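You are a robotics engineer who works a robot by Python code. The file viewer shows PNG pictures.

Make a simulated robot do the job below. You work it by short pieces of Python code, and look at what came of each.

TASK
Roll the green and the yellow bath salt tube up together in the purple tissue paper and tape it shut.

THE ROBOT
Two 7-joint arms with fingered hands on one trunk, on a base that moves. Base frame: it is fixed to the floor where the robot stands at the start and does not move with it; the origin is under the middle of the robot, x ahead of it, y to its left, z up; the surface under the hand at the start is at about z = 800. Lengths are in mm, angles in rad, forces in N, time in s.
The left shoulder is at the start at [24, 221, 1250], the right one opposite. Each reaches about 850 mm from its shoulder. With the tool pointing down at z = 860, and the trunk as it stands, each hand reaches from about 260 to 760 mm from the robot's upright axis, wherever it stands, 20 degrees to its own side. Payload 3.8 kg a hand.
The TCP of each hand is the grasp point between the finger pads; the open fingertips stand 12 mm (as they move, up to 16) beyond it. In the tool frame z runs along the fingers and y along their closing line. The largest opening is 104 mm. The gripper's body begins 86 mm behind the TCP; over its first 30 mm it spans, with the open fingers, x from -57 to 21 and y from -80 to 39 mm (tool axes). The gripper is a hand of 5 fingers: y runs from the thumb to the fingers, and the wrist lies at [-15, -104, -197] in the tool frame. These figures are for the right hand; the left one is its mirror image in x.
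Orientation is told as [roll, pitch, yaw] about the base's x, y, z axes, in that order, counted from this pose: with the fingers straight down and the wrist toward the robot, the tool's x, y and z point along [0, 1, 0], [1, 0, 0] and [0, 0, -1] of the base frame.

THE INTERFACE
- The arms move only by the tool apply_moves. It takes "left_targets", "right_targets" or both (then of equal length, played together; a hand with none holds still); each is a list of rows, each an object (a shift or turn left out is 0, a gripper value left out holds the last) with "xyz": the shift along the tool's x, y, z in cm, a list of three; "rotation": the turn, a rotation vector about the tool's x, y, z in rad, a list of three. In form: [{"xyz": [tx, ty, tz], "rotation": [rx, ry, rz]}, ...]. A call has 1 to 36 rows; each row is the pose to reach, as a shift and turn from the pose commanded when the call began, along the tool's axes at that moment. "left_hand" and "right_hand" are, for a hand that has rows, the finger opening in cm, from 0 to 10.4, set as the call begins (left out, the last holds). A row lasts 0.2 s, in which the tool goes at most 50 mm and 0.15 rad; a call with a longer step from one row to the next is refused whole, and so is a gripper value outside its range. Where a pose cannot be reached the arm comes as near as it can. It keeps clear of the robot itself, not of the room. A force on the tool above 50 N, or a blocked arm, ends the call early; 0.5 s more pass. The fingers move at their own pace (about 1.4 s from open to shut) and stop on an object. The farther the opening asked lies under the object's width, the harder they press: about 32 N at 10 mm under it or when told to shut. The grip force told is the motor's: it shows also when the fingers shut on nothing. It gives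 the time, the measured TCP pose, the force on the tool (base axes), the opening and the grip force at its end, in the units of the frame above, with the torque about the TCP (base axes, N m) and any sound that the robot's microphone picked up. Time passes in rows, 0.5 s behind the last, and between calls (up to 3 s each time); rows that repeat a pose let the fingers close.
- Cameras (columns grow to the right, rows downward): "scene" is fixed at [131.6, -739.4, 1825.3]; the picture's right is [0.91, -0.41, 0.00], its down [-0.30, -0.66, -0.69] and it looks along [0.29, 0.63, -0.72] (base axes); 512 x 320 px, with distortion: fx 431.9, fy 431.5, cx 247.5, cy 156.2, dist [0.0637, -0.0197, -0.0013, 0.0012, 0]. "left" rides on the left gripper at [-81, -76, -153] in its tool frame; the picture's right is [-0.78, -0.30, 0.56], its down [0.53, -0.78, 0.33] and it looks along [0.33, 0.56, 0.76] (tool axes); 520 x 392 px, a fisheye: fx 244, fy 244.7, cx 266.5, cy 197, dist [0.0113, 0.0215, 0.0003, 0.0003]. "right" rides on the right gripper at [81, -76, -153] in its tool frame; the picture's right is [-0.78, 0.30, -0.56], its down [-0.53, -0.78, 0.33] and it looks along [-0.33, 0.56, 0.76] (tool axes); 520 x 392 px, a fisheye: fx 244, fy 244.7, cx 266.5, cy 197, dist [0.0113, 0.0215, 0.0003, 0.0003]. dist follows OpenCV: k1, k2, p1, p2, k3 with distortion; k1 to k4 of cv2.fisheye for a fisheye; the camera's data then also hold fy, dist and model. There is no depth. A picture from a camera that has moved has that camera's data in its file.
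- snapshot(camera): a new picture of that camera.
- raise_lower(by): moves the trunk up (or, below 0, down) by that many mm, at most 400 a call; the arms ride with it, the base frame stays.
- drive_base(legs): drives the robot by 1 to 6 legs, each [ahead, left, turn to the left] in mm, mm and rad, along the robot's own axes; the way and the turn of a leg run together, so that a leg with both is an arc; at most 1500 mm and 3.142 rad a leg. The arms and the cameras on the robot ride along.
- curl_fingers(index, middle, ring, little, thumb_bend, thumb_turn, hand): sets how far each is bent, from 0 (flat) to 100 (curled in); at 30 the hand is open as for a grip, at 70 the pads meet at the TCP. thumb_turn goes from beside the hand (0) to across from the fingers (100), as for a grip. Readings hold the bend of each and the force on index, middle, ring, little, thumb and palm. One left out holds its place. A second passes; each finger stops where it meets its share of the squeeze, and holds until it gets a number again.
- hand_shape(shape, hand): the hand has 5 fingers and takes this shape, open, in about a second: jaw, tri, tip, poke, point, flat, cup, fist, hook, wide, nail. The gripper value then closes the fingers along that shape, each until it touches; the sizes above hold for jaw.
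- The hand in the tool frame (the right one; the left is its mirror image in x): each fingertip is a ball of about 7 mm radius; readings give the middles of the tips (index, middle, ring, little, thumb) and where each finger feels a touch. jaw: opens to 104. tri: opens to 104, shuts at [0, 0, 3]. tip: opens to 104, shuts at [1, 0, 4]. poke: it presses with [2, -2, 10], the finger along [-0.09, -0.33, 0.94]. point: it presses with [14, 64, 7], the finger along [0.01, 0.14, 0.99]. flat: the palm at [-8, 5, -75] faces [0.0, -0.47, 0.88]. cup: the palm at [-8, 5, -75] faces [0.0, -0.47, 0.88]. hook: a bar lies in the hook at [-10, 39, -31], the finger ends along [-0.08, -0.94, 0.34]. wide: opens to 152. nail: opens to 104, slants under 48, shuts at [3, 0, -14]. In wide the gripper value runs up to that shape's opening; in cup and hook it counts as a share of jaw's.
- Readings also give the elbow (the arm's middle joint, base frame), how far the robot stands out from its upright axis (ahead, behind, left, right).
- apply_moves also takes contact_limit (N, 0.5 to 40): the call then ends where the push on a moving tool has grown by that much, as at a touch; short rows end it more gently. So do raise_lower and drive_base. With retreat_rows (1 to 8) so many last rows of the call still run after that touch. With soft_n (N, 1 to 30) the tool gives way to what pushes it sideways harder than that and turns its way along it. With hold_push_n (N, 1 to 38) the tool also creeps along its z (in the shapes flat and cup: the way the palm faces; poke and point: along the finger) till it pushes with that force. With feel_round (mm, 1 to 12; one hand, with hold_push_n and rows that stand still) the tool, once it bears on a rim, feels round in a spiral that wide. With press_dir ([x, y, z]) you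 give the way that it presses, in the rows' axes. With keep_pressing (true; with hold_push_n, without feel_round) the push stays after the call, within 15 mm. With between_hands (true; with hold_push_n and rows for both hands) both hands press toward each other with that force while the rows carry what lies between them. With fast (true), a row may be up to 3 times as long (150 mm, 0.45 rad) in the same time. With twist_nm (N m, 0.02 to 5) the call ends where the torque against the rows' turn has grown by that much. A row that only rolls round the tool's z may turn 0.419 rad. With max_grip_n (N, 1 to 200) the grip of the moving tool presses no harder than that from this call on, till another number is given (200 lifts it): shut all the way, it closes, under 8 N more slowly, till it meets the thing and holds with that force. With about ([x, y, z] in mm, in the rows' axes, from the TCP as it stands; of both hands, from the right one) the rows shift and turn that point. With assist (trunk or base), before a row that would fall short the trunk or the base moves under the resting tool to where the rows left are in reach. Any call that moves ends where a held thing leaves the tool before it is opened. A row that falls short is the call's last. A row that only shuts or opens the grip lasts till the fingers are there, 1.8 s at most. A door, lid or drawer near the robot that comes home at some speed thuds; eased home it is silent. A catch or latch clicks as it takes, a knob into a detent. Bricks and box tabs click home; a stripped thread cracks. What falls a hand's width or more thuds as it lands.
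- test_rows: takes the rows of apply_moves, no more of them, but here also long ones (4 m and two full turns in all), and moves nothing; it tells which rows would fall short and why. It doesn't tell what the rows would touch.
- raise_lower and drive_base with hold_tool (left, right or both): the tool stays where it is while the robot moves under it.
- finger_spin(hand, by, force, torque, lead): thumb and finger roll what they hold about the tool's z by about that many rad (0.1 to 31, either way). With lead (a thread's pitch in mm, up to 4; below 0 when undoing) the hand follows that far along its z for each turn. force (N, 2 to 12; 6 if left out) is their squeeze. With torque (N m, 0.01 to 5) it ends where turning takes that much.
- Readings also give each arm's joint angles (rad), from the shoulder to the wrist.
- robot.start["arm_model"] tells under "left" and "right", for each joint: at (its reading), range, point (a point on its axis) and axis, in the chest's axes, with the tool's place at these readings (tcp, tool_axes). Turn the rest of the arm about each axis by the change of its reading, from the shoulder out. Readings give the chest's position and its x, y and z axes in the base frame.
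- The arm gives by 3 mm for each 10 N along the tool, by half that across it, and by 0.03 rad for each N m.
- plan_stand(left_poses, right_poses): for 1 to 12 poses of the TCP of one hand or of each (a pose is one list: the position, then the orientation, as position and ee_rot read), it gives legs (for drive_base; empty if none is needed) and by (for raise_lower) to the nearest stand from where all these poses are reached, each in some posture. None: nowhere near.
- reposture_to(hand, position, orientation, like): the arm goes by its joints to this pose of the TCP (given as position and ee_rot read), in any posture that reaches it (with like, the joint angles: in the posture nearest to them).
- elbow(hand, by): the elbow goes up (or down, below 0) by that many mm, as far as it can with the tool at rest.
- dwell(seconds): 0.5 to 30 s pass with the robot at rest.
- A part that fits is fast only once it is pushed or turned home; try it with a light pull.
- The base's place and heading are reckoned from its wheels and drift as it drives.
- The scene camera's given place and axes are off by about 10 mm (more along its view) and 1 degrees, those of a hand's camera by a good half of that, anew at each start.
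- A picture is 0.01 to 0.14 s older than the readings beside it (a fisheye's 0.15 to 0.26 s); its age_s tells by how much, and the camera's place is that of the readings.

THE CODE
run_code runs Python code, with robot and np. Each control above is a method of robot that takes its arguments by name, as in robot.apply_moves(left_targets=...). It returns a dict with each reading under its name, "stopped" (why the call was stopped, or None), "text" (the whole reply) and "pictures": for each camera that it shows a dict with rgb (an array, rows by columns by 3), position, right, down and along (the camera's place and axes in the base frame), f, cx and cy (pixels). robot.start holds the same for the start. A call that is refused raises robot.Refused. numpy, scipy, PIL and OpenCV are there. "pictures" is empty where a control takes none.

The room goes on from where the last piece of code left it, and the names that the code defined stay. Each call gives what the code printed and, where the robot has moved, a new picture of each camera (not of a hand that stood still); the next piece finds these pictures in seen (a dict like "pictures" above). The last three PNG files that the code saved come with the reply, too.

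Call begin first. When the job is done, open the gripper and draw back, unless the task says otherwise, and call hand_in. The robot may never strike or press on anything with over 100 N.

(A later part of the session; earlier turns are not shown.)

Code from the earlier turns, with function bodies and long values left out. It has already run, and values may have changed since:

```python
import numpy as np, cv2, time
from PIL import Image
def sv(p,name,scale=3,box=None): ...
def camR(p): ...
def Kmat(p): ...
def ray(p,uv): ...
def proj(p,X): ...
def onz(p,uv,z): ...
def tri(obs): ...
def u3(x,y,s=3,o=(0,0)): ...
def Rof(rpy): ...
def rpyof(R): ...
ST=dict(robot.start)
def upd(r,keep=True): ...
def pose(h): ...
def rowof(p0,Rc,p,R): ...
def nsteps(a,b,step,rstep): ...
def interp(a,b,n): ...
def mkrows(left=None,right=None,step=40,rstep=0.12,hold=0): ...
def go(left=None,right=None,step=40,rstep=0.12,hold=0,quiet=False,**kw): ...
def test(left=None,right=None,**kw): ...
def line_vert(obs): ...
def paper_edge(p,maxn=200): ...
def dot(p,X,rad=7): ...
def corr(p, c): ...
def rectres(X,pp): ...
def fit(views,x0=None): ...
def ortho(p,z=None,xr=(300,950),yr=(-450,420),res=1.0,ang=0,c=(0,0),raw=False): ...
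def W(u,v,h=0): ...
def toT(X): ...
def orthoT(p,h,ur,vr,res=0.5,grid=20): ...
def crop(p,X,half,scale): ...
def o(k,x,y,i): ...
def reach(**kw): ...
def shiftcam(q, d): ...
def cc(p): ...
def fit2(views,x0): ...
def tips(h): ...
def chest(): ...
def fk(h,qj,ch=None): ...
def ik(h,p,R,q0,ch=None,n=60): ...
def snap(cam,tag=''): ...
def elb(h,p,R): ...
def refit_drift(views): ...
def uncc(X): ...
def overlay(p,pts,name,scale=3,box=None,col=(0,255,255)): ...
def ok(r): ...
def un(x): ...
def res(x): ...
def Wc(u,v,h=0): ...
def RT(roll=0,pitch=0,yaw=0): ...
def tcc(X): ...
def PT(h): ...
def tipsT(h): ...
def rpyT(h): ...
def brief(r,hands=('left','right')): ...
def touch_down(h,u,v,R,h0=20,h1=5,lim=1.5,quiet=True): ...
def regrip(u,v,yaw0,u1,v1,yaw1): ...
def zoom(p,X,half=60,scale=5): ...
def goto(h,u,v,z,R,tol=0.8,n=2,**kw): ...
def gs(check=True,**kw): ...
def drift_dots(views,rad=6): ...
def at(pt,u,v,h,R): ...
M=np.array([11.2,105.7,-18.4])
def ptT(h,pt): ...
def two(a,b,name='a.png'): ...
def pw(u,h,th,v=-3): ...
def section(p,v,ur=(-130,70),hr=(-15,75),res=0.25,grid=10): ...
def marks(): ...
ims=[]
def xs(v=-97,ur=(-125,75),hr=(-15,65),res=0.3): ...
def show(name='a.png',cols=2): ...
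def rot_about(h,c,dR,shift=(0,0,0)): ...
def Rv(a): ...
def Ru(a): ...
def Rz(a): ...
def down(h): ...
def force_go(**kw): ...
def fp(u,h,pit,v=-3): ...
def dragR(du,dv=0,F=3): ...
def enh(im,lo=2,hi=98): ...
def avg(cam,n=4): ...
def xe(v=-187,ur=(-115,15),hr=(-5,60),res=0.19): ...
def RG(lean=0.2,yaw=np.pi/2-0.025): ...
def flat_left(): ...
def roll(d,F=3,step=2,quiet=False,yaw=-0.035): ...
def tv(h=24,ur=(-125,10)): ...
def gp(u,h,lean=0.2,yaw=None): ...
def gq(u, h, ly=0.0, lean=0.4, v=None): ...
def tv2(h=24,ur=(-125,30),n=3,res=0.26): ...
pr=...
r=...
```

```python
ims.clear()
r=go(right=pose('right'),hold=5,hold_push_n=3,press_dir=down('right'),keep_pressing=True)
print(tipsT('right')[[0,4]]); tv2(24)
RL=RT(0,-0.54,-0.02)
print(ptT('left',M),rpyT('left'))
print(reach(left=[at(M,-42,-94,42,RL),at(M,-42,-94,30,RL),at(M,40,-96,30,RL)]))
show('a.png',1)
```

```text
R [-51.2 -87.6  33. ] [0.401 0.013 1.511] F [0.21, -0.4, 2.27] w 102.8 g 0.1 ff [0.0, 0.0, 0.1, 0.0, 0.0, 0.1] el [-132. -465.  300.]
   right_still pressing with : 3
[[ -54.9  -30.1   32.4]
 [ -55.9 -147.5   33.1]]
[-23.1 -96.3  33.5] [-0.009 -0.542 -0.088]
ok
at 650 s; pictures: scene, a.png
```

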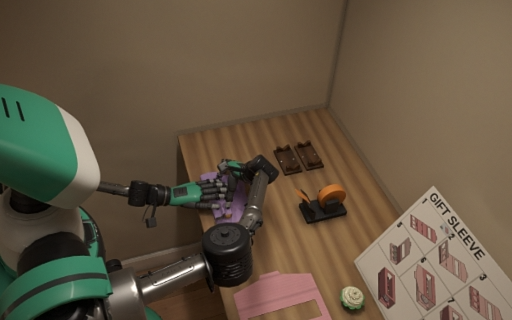

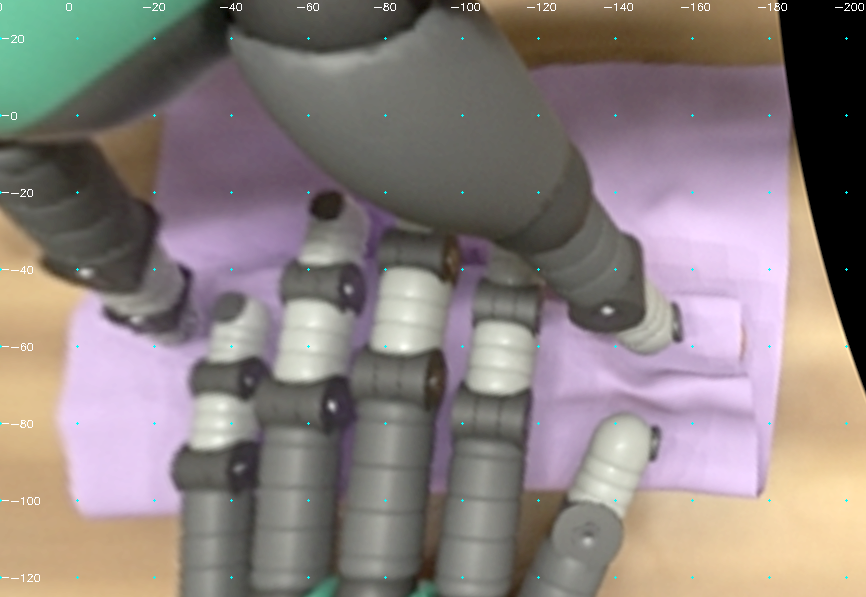

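```python
ims.clear()
pp_,RR_=pose('left')
r=force_go(left=[(pp_+np.array([0,0,10.]),RR_),at(M,-95,-94,46,RL)],step=6,hold=1)
print(ptT('left',M),tipsT('right')[[0,4]],ST['right_contact_force'],[ (k,v) for k,v in r.items() if 'press' in k]); pr=tv2(24,n=4,res=0.2)
show('a.png',1)
pl=avg('left',2); Image.fromarray(cv2.resize(enh(pl['rgb'][60:260,120:380]),None,fx=4,fy=4,interpolation=cv2.INTER_CUBIC)).save('b.png')
```

```text
L [-175.9 -101.7  -24.7] [ 0.004 -0.544 -0.025] F [-0.4, -0.6, 0.9] w 39.5 g 0.1 ff [0.1, 0.0, 0.0, 0.0, 0.0, 0.0] el [-658.   70.  125.]
   right_still pressing with : 3
[-94.8 -92.6  45.8] [[ -54.9  -28.9   30.8]
 [ -56.1 -148.    32.9]] [0.2, -1.4, 3.2] [('right_still pressing with', 3)]
at 661 s; pictures: scene, left, a.png, b.png
```

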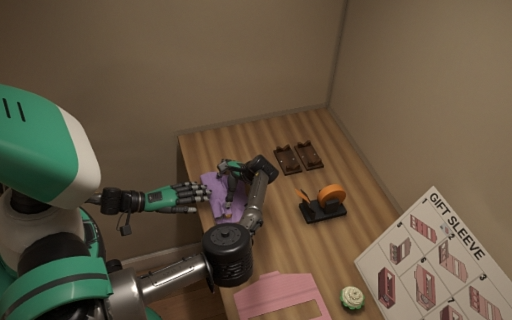

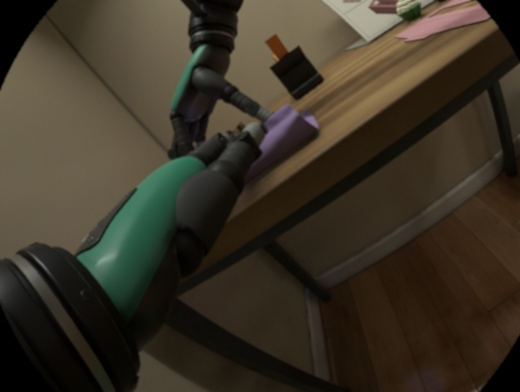

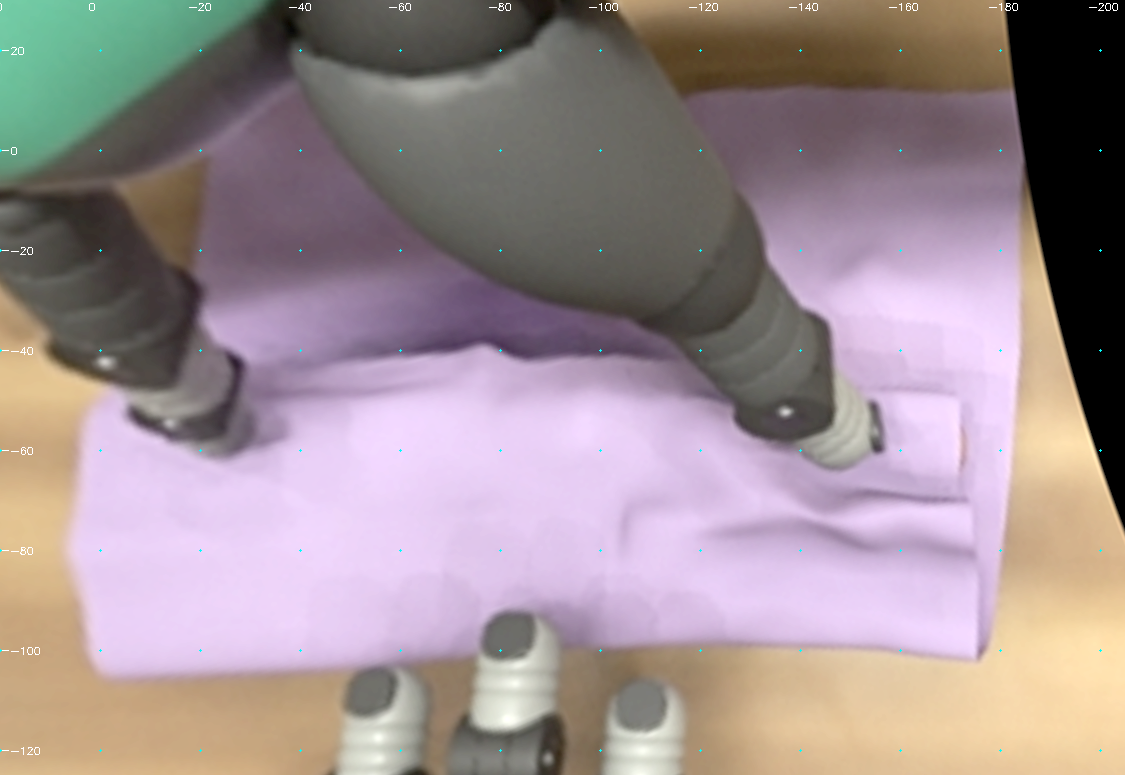

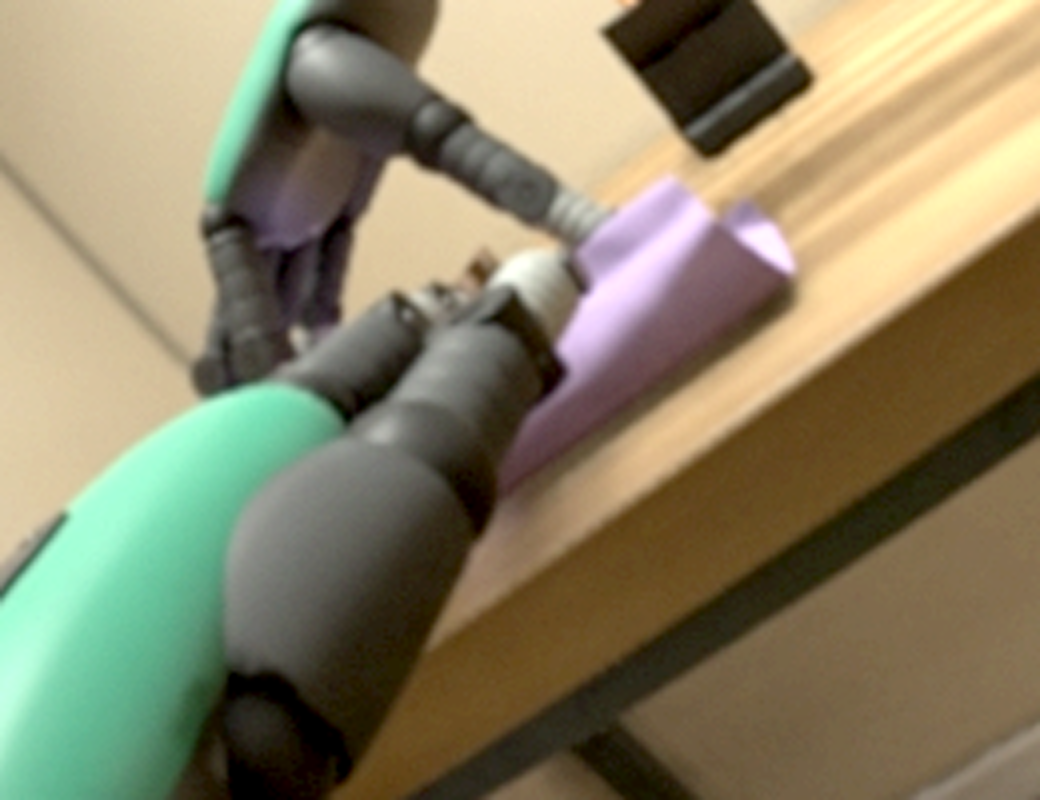

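```python
ims.clear()
r=force_go(left=[at(M,-43,-95,44,RL)],step=10,hold=1,contact_limit=3)
print(ptT('left',M))
m_=ptT('left',M); pp_,RR_=pose('left')
r=go(left=(pp_+Wc(-43-m_[0],-95-m_[1],29-m_[2])-Wc(0,0,0),RR_),step=1.5,contact_limit=2)
print(ptT('left',M))
r=go(left=pose('left'),hold=4,hold_push_n=3,press_dir=down('left'),keep_pressing=True)
print(ptT('left',M),tipsT('left'),tipsT('right')[[0,4]]); tv2(24)
pp_,RR_=pose('right')
r=force_go(right=[(pp_+np.array([0,0,8.]),RR_),gq(-25,50)],step=5,hold=1)
tv2(24); print(ptT('left',M),ST['left_contact_force'])
show('a.png',2)
```

```text
L [-123.9 -104.3  -26.7] [-0.005 -0.541 -0.021] F [-0.2, -0.6, 0.1] w 39.5 g 0.1 ff [0.1, 0.1, 0.0, 0.0, 0.0, 0.0] el [-606.   71.   90.]
   right_still pressing with : 3
[-42.5 -94.7  43.5]
STOPPED: stopped in row 10 (left hand): the force on the tool changed by as much as was asked; the commanded pose now lies on the row's line, as far along as t
L [-126.1 -105.1  -39.2] [-0.004 -0.543 -0.02 ] F [-0.4, -0.3, 2.0] w 39.9 g 0.0 ff [0.0, 0.0, 0.0, 0.0, 0.0, 0.0] el [-611.   65.   93.]
   right_still pressing with : 3
[-44.9 -95.4  31.2]
L [-125.8 -104.6  -41.6] [ 0.002 -0.539 -0.018] F [0.19, -0.46, 2.03] w 39.9 g 0.1 ff [0.1, 0.2, 0.0, 0.1, 0.0, 0.0] el [-607.   62.   90.]
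   left_still pressing with : 3
   right_still pressing with : 3
[-44.3 -94.8  28.5] [[ -56.3 -117.7   30.9]
 [ -44.6  -96.4   28.6]
 [ -53.9  -72.9   29.7]
 [ -78.8  -50.9   29.9]
 [-101.9 -145.6   27.1]] [[ -54.9  -28.9   30.7]
 [ -56.1 -148.    32.8]]
R [-20.8 -88.3  51.8] [ 0.397 -0.003  1.517] F [0.7, 0.1, -0.4] w 102.8 g 0.1 ff [0.0, 0.0, 0.0, 0.1, 0.2, 0.0] el [-134. -451.  298.]
   left_still pressing with : 3
[-44.  -94.9  28.5] [-0.2, -0.3, 2.7]
at 676 s; pictures: scene, right, left, a.png
```

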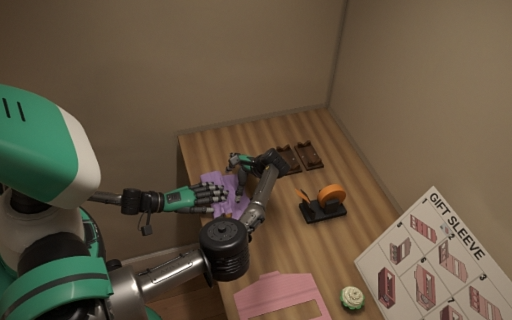

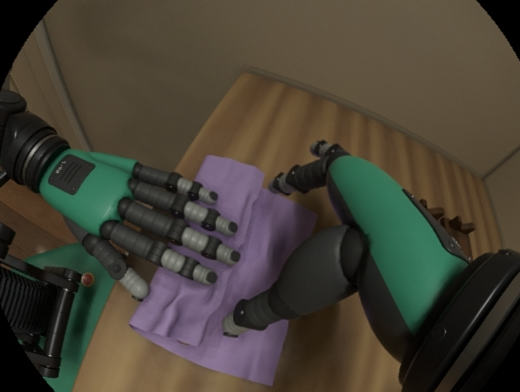

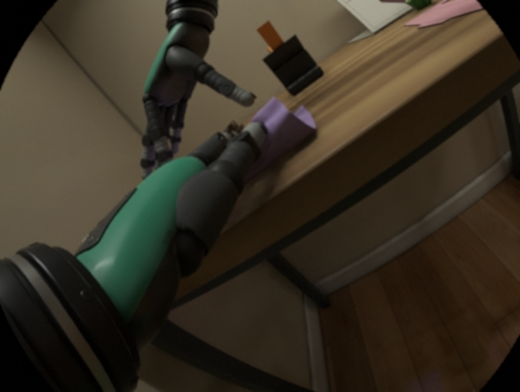

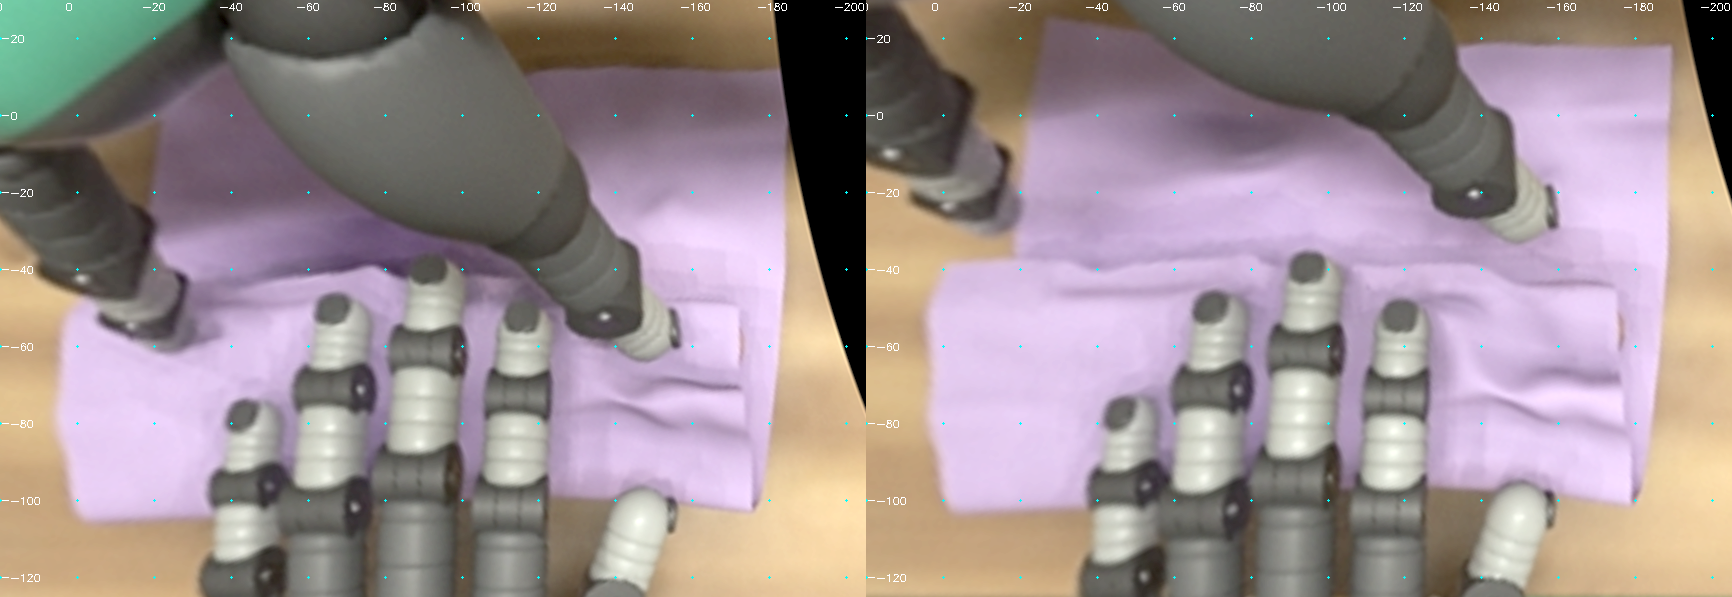

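```python
def GM(): f=tipsT('right'); return ((f[0]+f[4])/2).round(1)
def rel(h,path,step=2,**kw):
    p,Rm=pose(h)
    if not isinstance(path,list): path=[path]
    return go(**{h:[(p+Wc(*d)-Wc(0,0,0),Rm) for d in path]},step=step,quiet=True,**kw)
def rollk(d,F=3,dv=0):
    m0=ptT('left',M)[0]
    r=rel('left',(d,dv,0),step=1.5,hold=1,hold_push_n=F,press_dir=down('left'),keep_pressing=True)
    if r['stopped']: print('roll stopped:',r['stopped'][:80], ptT('left',M)[0]-m0)
    return r
def st_(tag=''):
    f=tipsT('right'); print(tag,'M',ptT('left',M),'LF',ST['left_contact_force'],'| idx',f[0],'th',f[4],'RF',ST['right_contact_force'])
ims.clear()
rollk(8); st_('roll'); tv2(24)
r=force_go(right=[gq(-39,46)],step=4,hold=1); st_()
g_=GM(); r=rel('right',(-38.5-g_[0],0,30-g_[2]),step=1.5,hold=1,contact_limit=2.5); print(r['stopped']); st_('guide'); tv2(20)
show('a.png',2)
```

```text
roll M [-36.  -95.6  27.9] LF [-0.2, 0.1, 2.9] | idx [-24.9 -31.1  50.8] th [ -24.2 -147.5   50.9] RF [-0.4, 0.2, -0.8]
R [-34.1 -86.7  45.9] [ 0.405 -0.005  1.519] F [-0.3, -0.2, -0.1] w 102.8 g 0.1 ff [0.0, 0.0, 0.1, 0.0, 0.1, 0.0] el [-132. -459.  300.]
   left_still pressing with : 3
 M [-36.  -95.6  27.8] LF [-0.9, -0.1, 2.4] | idx [-38.2 -29.5  45.3] th [ -37.6 -145.9   45.3] RF [-0.3, -0.2, -0.1]
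None
guide M [-36.  -95.6  27.8] LF [-0.2, 0.6, 2.6] | idx [-40.7 -29.5  29.1] th [ -40.1 -145.9   29.1] RF [-0.7, 0.3, 0.6]
at 682 s; pictures: scene, right, left, a.png
```

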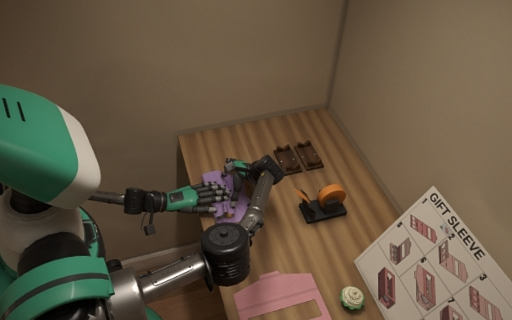

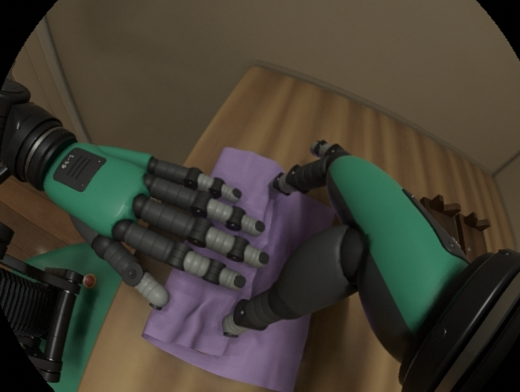

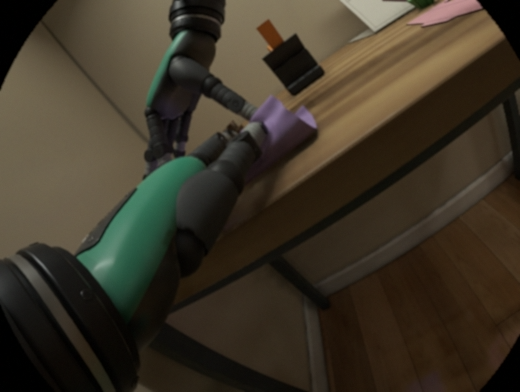

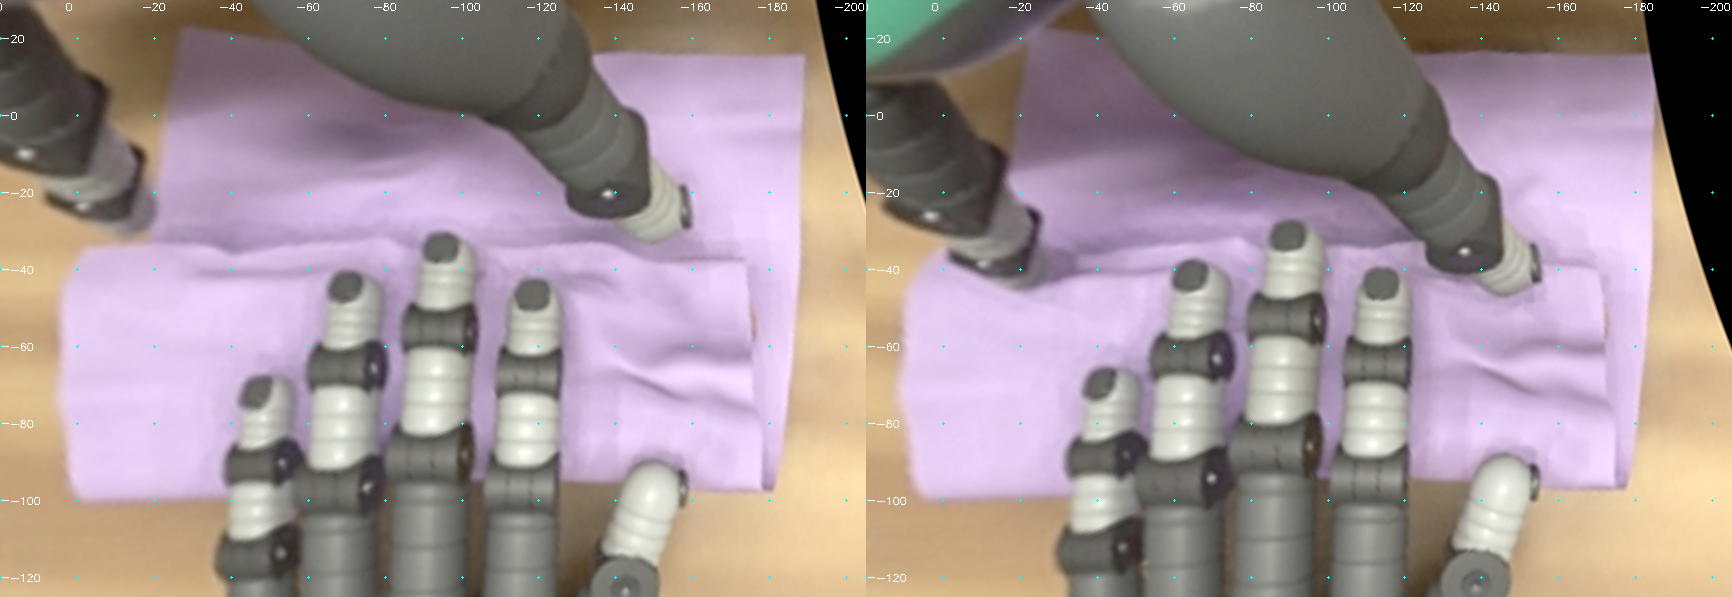

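```python
def both(dl,dr,n=5,**kw):
    pl_,Rl_=pose('left'); pr_,Rr_=pose('right')
    L_=[(pl_+(Wc(*dl)-Wc(0,0,0))*(i+1)/n,Rl_) for i in range(n)]
    R_=[(pr_+(Wc(*dr)-Wc(0,0,0))*(i+1)/n,Rr_) for i in range(n)]
    r=go(left=L_,right=R_,quiet=True,**kw)
    if r['stopped']: print('both stopped:',r['stopped'][:100])
    return r
def repress(F=3): return go(left=pose('left'),hold=2,hold_push_n=F,press_dir=down('left'),keep_pressing=True,quiet=True)
ims.clear()
both((8,0,0),(4,0,0)); st_('both'); repress(); 
r=rel('right',[(2.3,0,-2),(4.0,0,-4.2)],step=1.2,hold=1,contact_limit=2.5); print(r['stopped']); st_('arc'); tv2(20)
both((8,0,0),(4,0,0)); st_('both'); repress(); 
r=rel('right',[(1.2,0,-2),(2.3,0,-4.2)],step=1.2,hold=1,contact_limit=2.5); print(r['stopped']); st_('arc'); tv2(20)
show('a.png',2)
```

```text
both stopped: stopped in row 5 (right hand): the held thing left the tool; the commanded pose is now the measured 
both M [-29.  -95.2  28.3] LF [0.0, 0.2, 1.7] | idx [-37.  -29.3  29.3] th [ -36.4 -145.7   29.3] RF [-0.8, -0.2, -0.3]
None
arc M [-29.3 -96.1  27.9] LF [0.1, -0.8, 2.5] | idx [-32.3 -30.9  27. ] th [ -31.4 -147.3   27. ] RF [1.4, -0.3, 1.1]
both M [-22.8 -95.8  28. ] LF [-2.2, 0.1, 4.4] | idx [-29.1 -30.1  27.2] th [ -28.2 -146.5   27.2] RF [0.7, 0.2, 0.6]
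None
arc M [-21.7 -95.6  29.1] LF [-0.9, 0.0, 3.8] | idx [-27.6 -29.1  22.4] th [ -26.7 -145.5   22.4] RF [0.6, 0.2, -0.4]
at 692 s; pictures: scene, right, left, a.png
```

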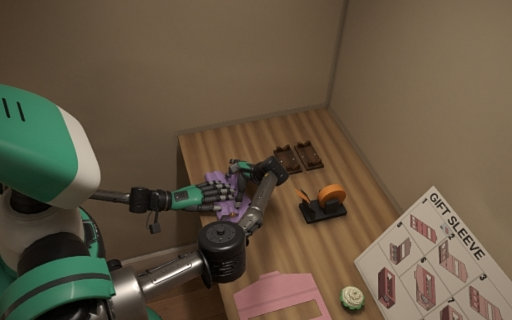

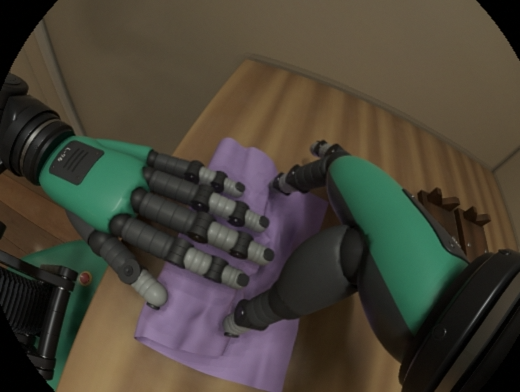

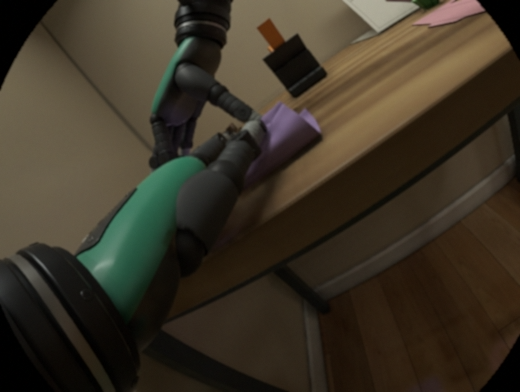

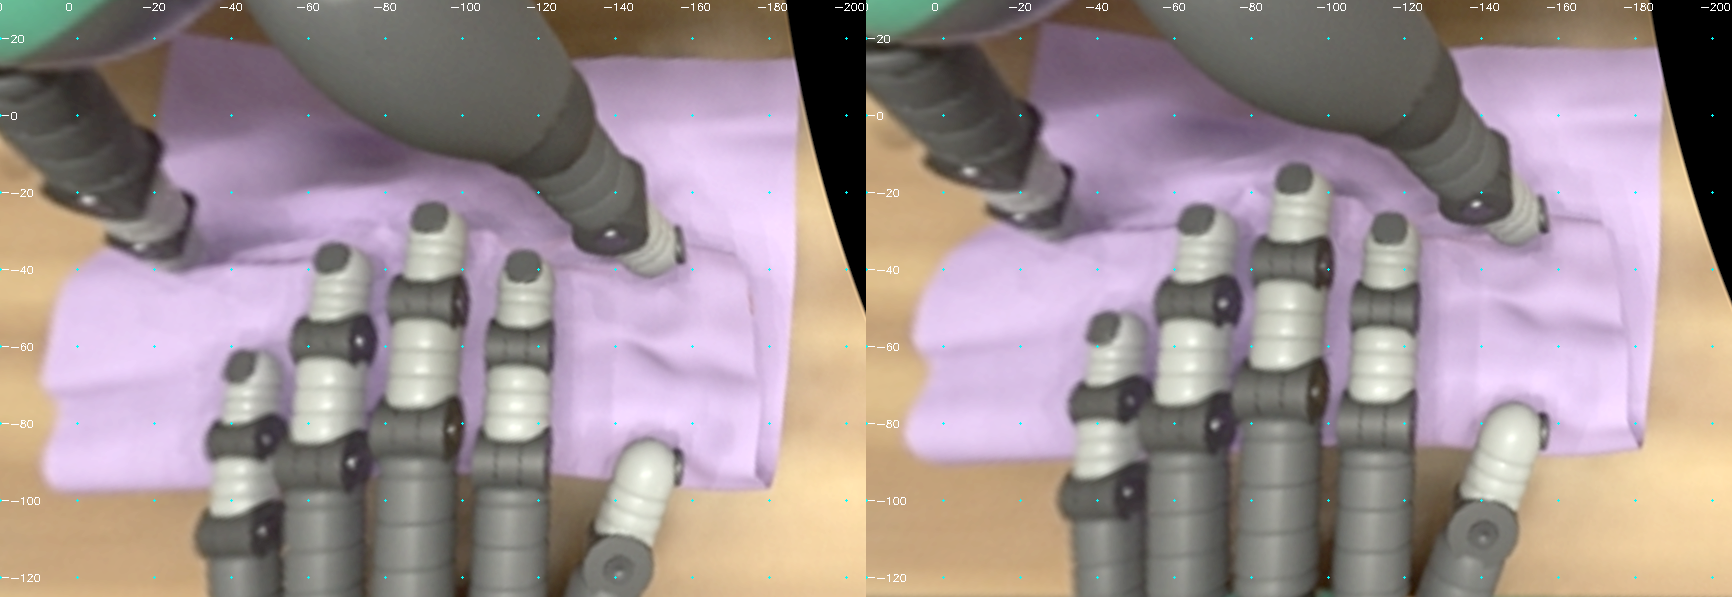

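```python
ims.clear()
def tv3(h=12,n=4): 
    p=avg('right',n); ims.append(enh(orthoT(p,h,(-100,20),(-200,15),0.23),1,99.5)); return p
r=rel('right',[(0.8,0,-2.5),(1.0,0,-5)],step=1.0,hold=1,contact_limit=2.5); print(r['stopped']); st_('arc'); tv3()
r=rel('right',[(0.3,0,-3)],step=1.0,hold=1,contact_limit=2.5); print(r['stopped']); st_('arc'); pr=tv3()
print(tcc(pr['position']))
show('a.png',2)
```

```text
None
arc M [-21.6 -95.5  29.1] LF [-0.5, -0.1, 3.8] | idx [-25.1 -31.1  15.8] th [ -24.2 -147.5   15.8] RF [-0.4, 0.0, 0.5]
None
arc M [-21.7 -95.5  29. ] LF [-1.0, -0.2, 4.2] | idx [-25.  -28.8  13.1] th [ -24.1 -145.2   13.1] RF [0.5, 0.4, 0.0]
[ -39.832 -162.812  186.546]
at 704 s; pictures: scene, right, a.png
```

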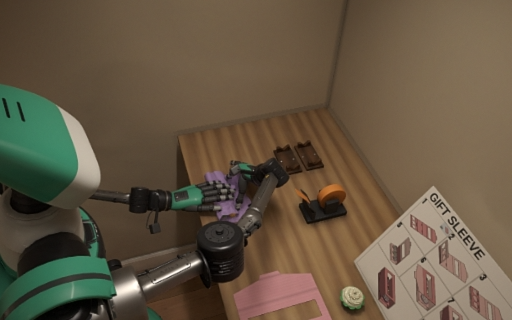

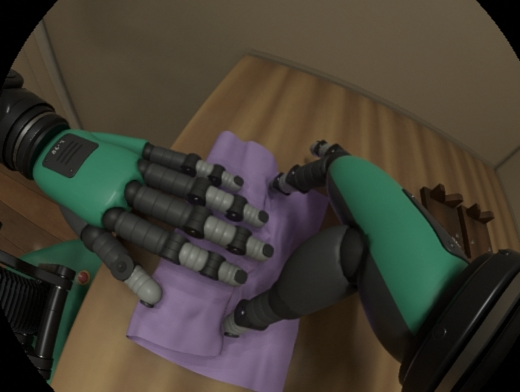

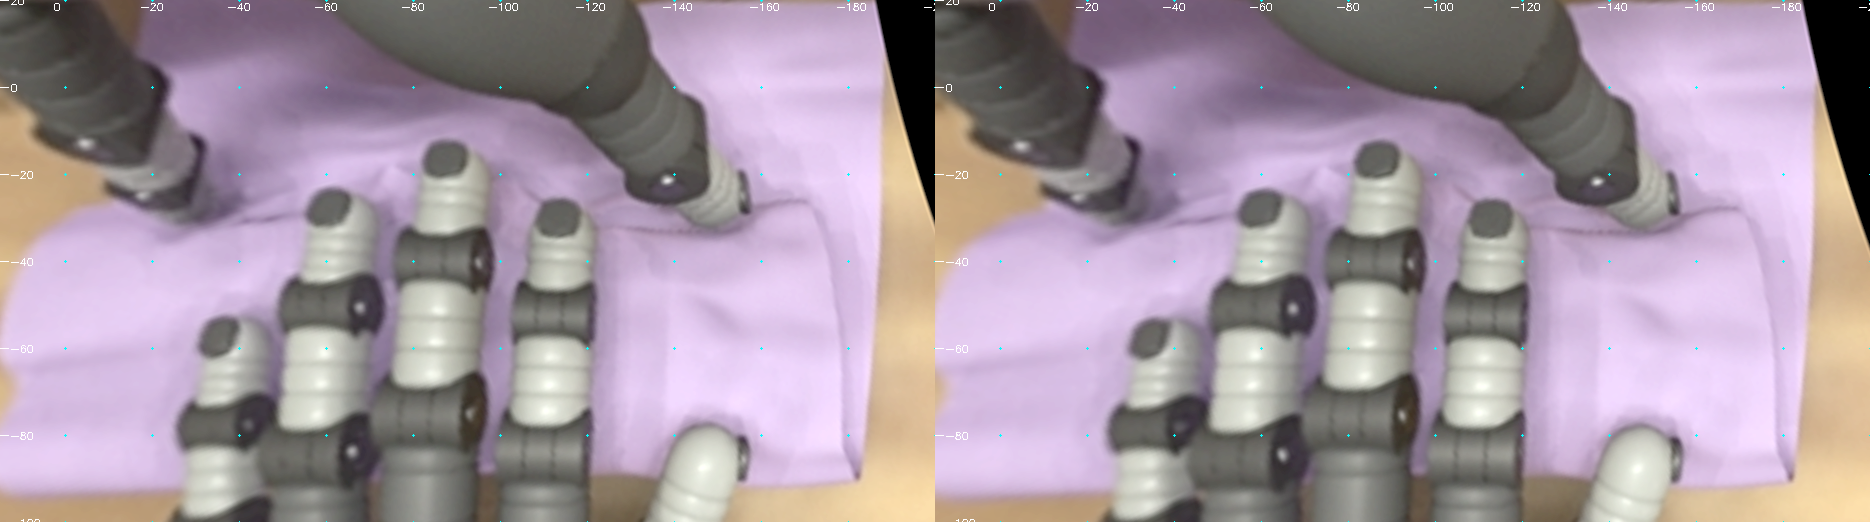

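```python
pr=avg('right',10)
def gray(im,lo=2,hi=99.5,mask=None):
    g=im.astype(float).mean(2)
    m=(im[...,2].astype(int)-im[...,1]>12)&(im[...,0].astype(int)-im[...,1]>4)
    a_,b_=np.percentile(g[m],[lo,hi]); return np.repeat(np.clip((g-a_)/(b_-a_)*255,0,255).astype(np.uint8)[...,None],3,2)
o_=orthoT(pr,12,(-70,25),(-200,15),0.13,grid=0)
o2=gray(o_)
for u_ in range(-60,21,20):
    y_=int((25-u_)/0.13); cv2.putText(o2,str(u_),(2,y_+4),0,0.5,(0,255,255),1)
    for v_ in range(-200,15,20): cv2.circle(o2,(int((15-v_)/0.13),y_),2,(0,255,255),-1)
Image.fromarray(o2).save('a.png')
ps=avg('scene',6); Image.fromarray(cv2.resize(enh(ps['rgb'][160:230,190:270]),None,fx=12,fy=12,interpolation=cv2.INTER_CUBIC)).save('b.png')
```

```text
at 704 s; pictures: a.png, b.png
```

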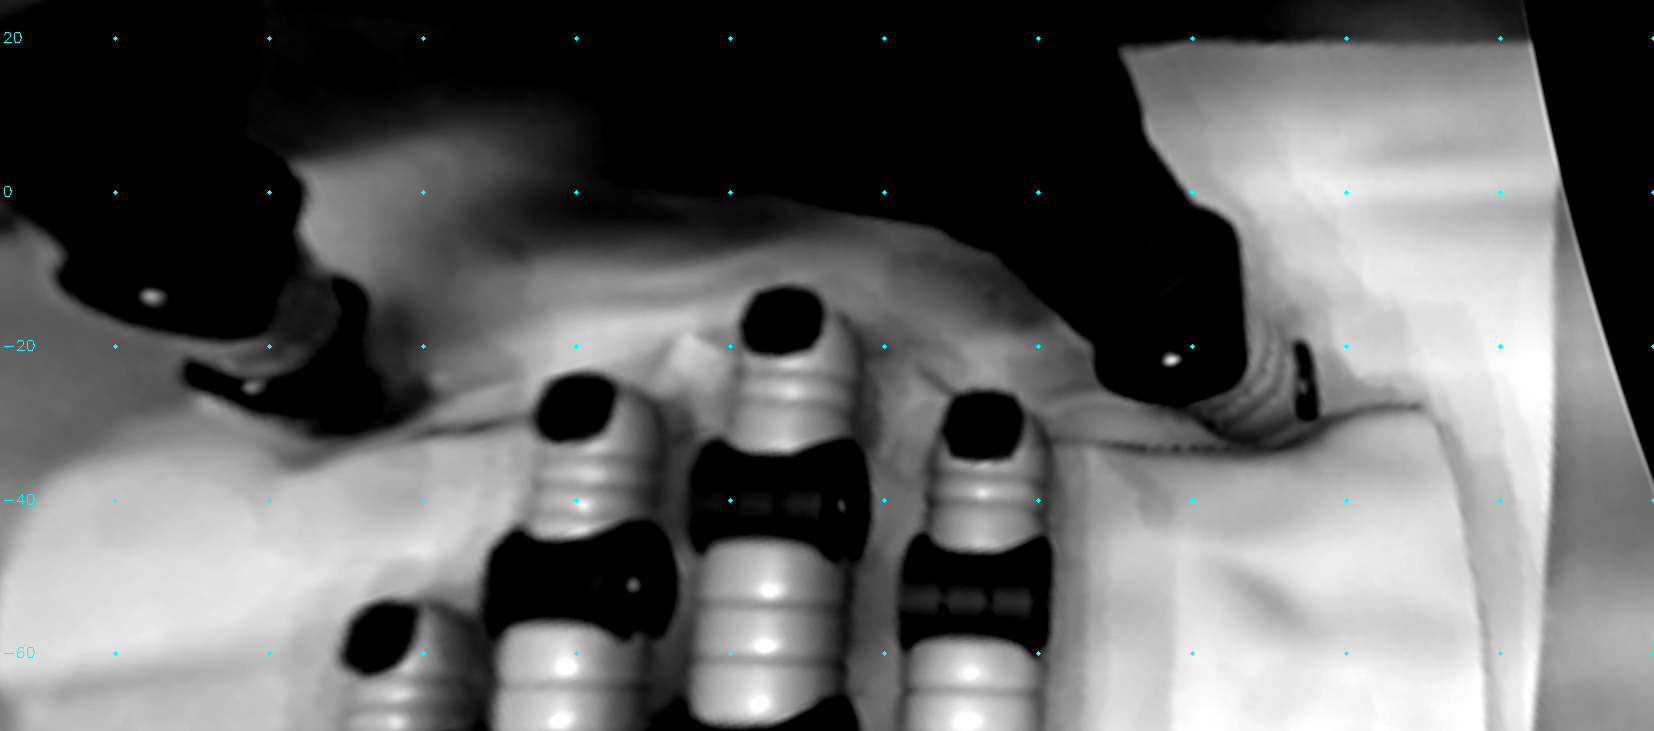

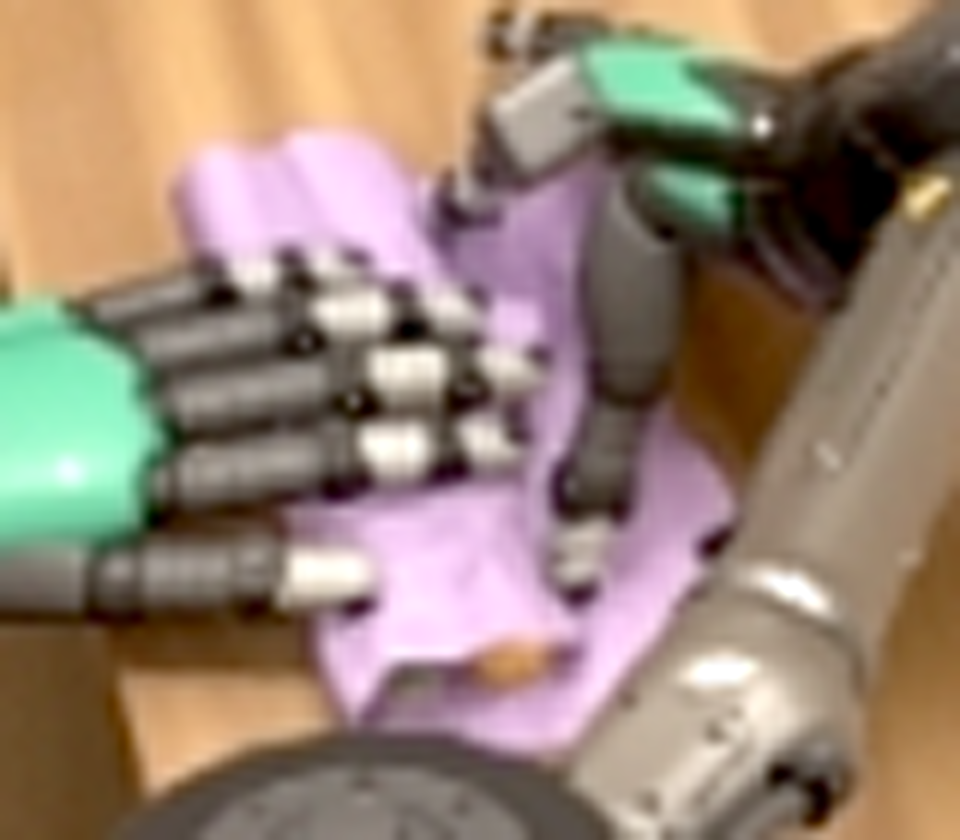

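```python
ims.clear()
def gv(h=12,n=5,ur=(-100,25)):
    p=avg('right',n); o2=gray(orthoT(p,h,ur,(-200,15),0.23,grid=0))
    for u_ in range(int(np.ceil(ur[0]/20))*20,ur[1],20):
        y_=int((ur[1]-u_)/0.23); cv2.putText(o2,str(u_),(2,y_+4),0,0.4,(0,255,255),1)
        for v_ in range(-200,15,20): cv2.circle(o2,(int((15-v_)/0.23),y_),1,(0,255,255),-1)
    ims.append(o2); return p
r=rel('right',[(-0.7,0,-2.5)],step=0.8,hold=1,contact_limit=2.5); print(r['stopped']); st_('arc'); gv()
for k_ in range(3):
    both((7,0,0),(3.2,0,0)); repress(); st_('both'); gv()
show('a.png',2)
```

```text
None
arc M [-21.5 -95.6  29.1] LF [-0.6, -0.3, 3.1] | idx [-26.  -29.2  11.4] th [ -25.1 -145.6   11.4] RF [1.3, -0.6, -0.3]
both stopped: stopped in row 3 (left hand): the held thing left the tool; the commanded pose is now the measured o
both M [-20.6 -96.3  30.7] LF [-0.6, -0.2, 2.7] | idx [-24.9 -30.9  10.3] th [ -23.5 -148.1   10.5] RF [0.1, -0.1, -0.4]
both M [-12.3 -95.2  30.5] LF [-0.3, -0.2, 4.0] | idx [-21.9 -30.2  10.6] th [ -20.7 -147.3   10.8] RF [-0.1, 1.1, -0.2]
both M [ -7.6 -94.8  30.6] LF [-1.1, 0.0, 3.8] | idx [-18.7 -30.4  10.8] th [ -17.6 -147.5   11. ] RF [0.5, 0.5, 1.0]
at 713 s; pictures: scene, right, left, a.png
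```

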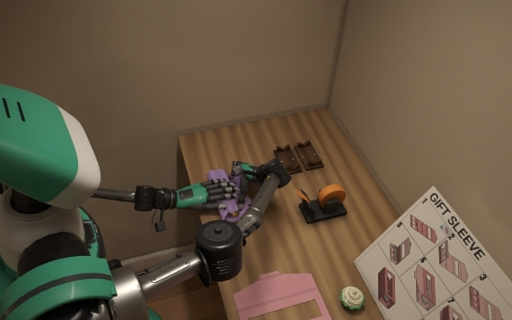

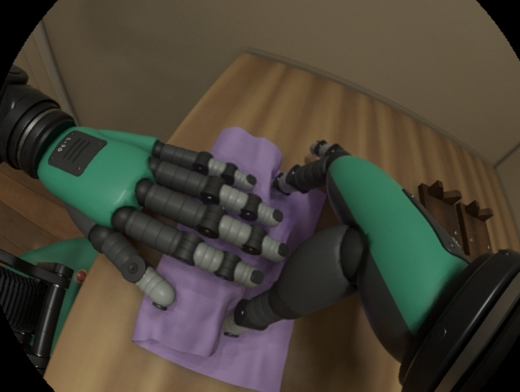

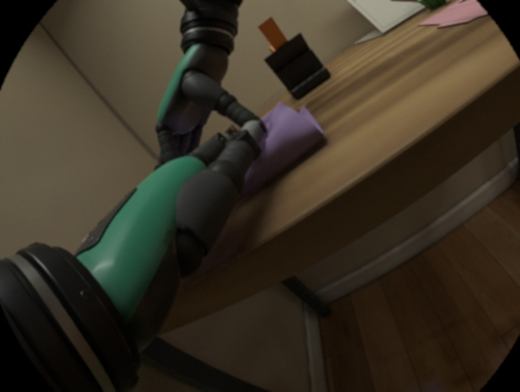

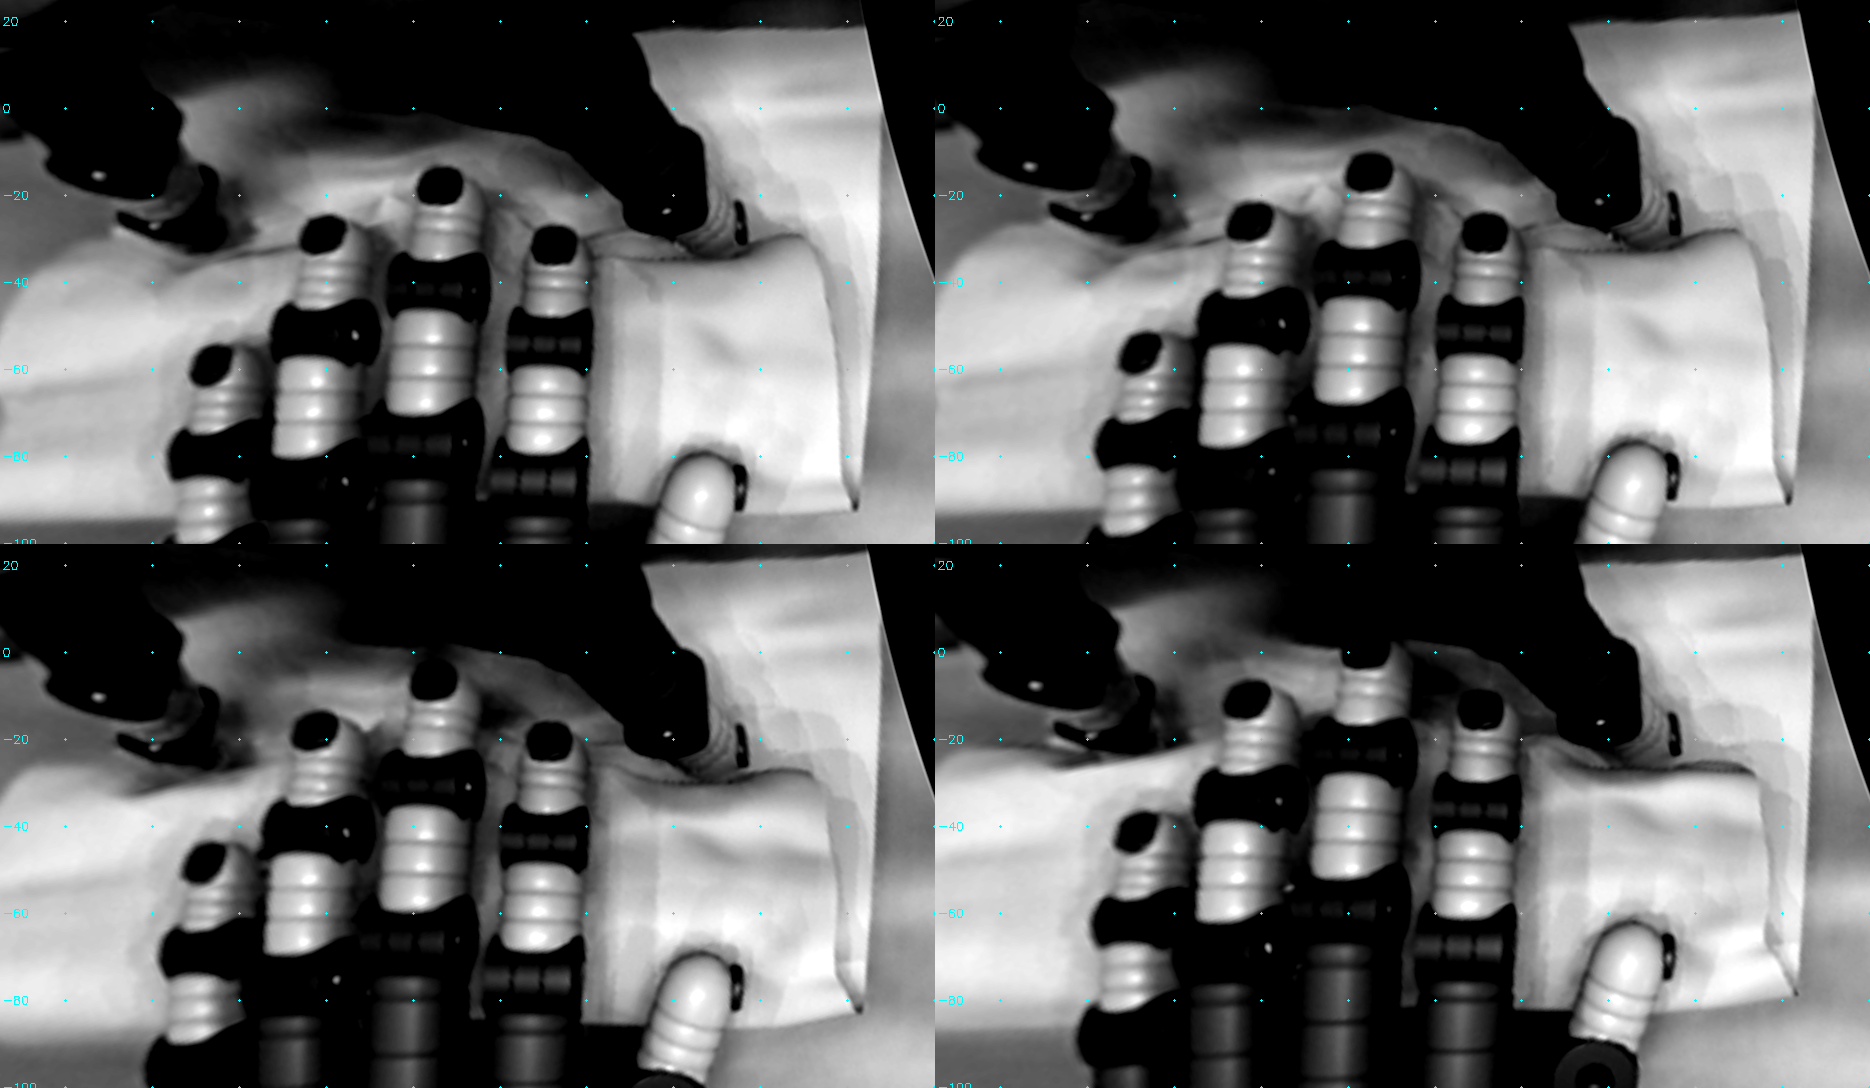

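```python
ims.clear()
for k_ in range(4):
    r=both((6,0,0),(3.2,0,0),n=4); repress(); st_('both'); gv(ur=(-90,35))
show('a.png',2)
```

```text
both M [ -0.9 -94.5  31.3] LF [0.3, -1.0, 3.3] | idx [-15.8 -30.2  11.1] th [ -14.7 -147.3   11.3] RF [-0.2, -0.2, -0.6]
both M [  3.5 -93.3  30.5] LF [-0.6, 0.9, 3.7] | idx [-13.  -29.5  11.6] th [ -11.8 -146.6   11.8] RF [-0.1, 0.0, 0.0]
both M [ 10.5 -95.9  31.6] LF [-0.6, 0.1, 2.8] | idx [ -9.8 -28.5  11.7] th [  -8.6 -145.6   11.9] RF [0.7, 0.6, 0.2]
both M [ 16.1 -93.4  31.8] LF [-1.3, 0.5, 3.1] | idx [ -6.3 -28.7  11. ] th [  -5.2 -145.8   11.2] RF [-0.4, 0.7, 0.4]
at 728 s; pictures: scene, right, left, a.png
```

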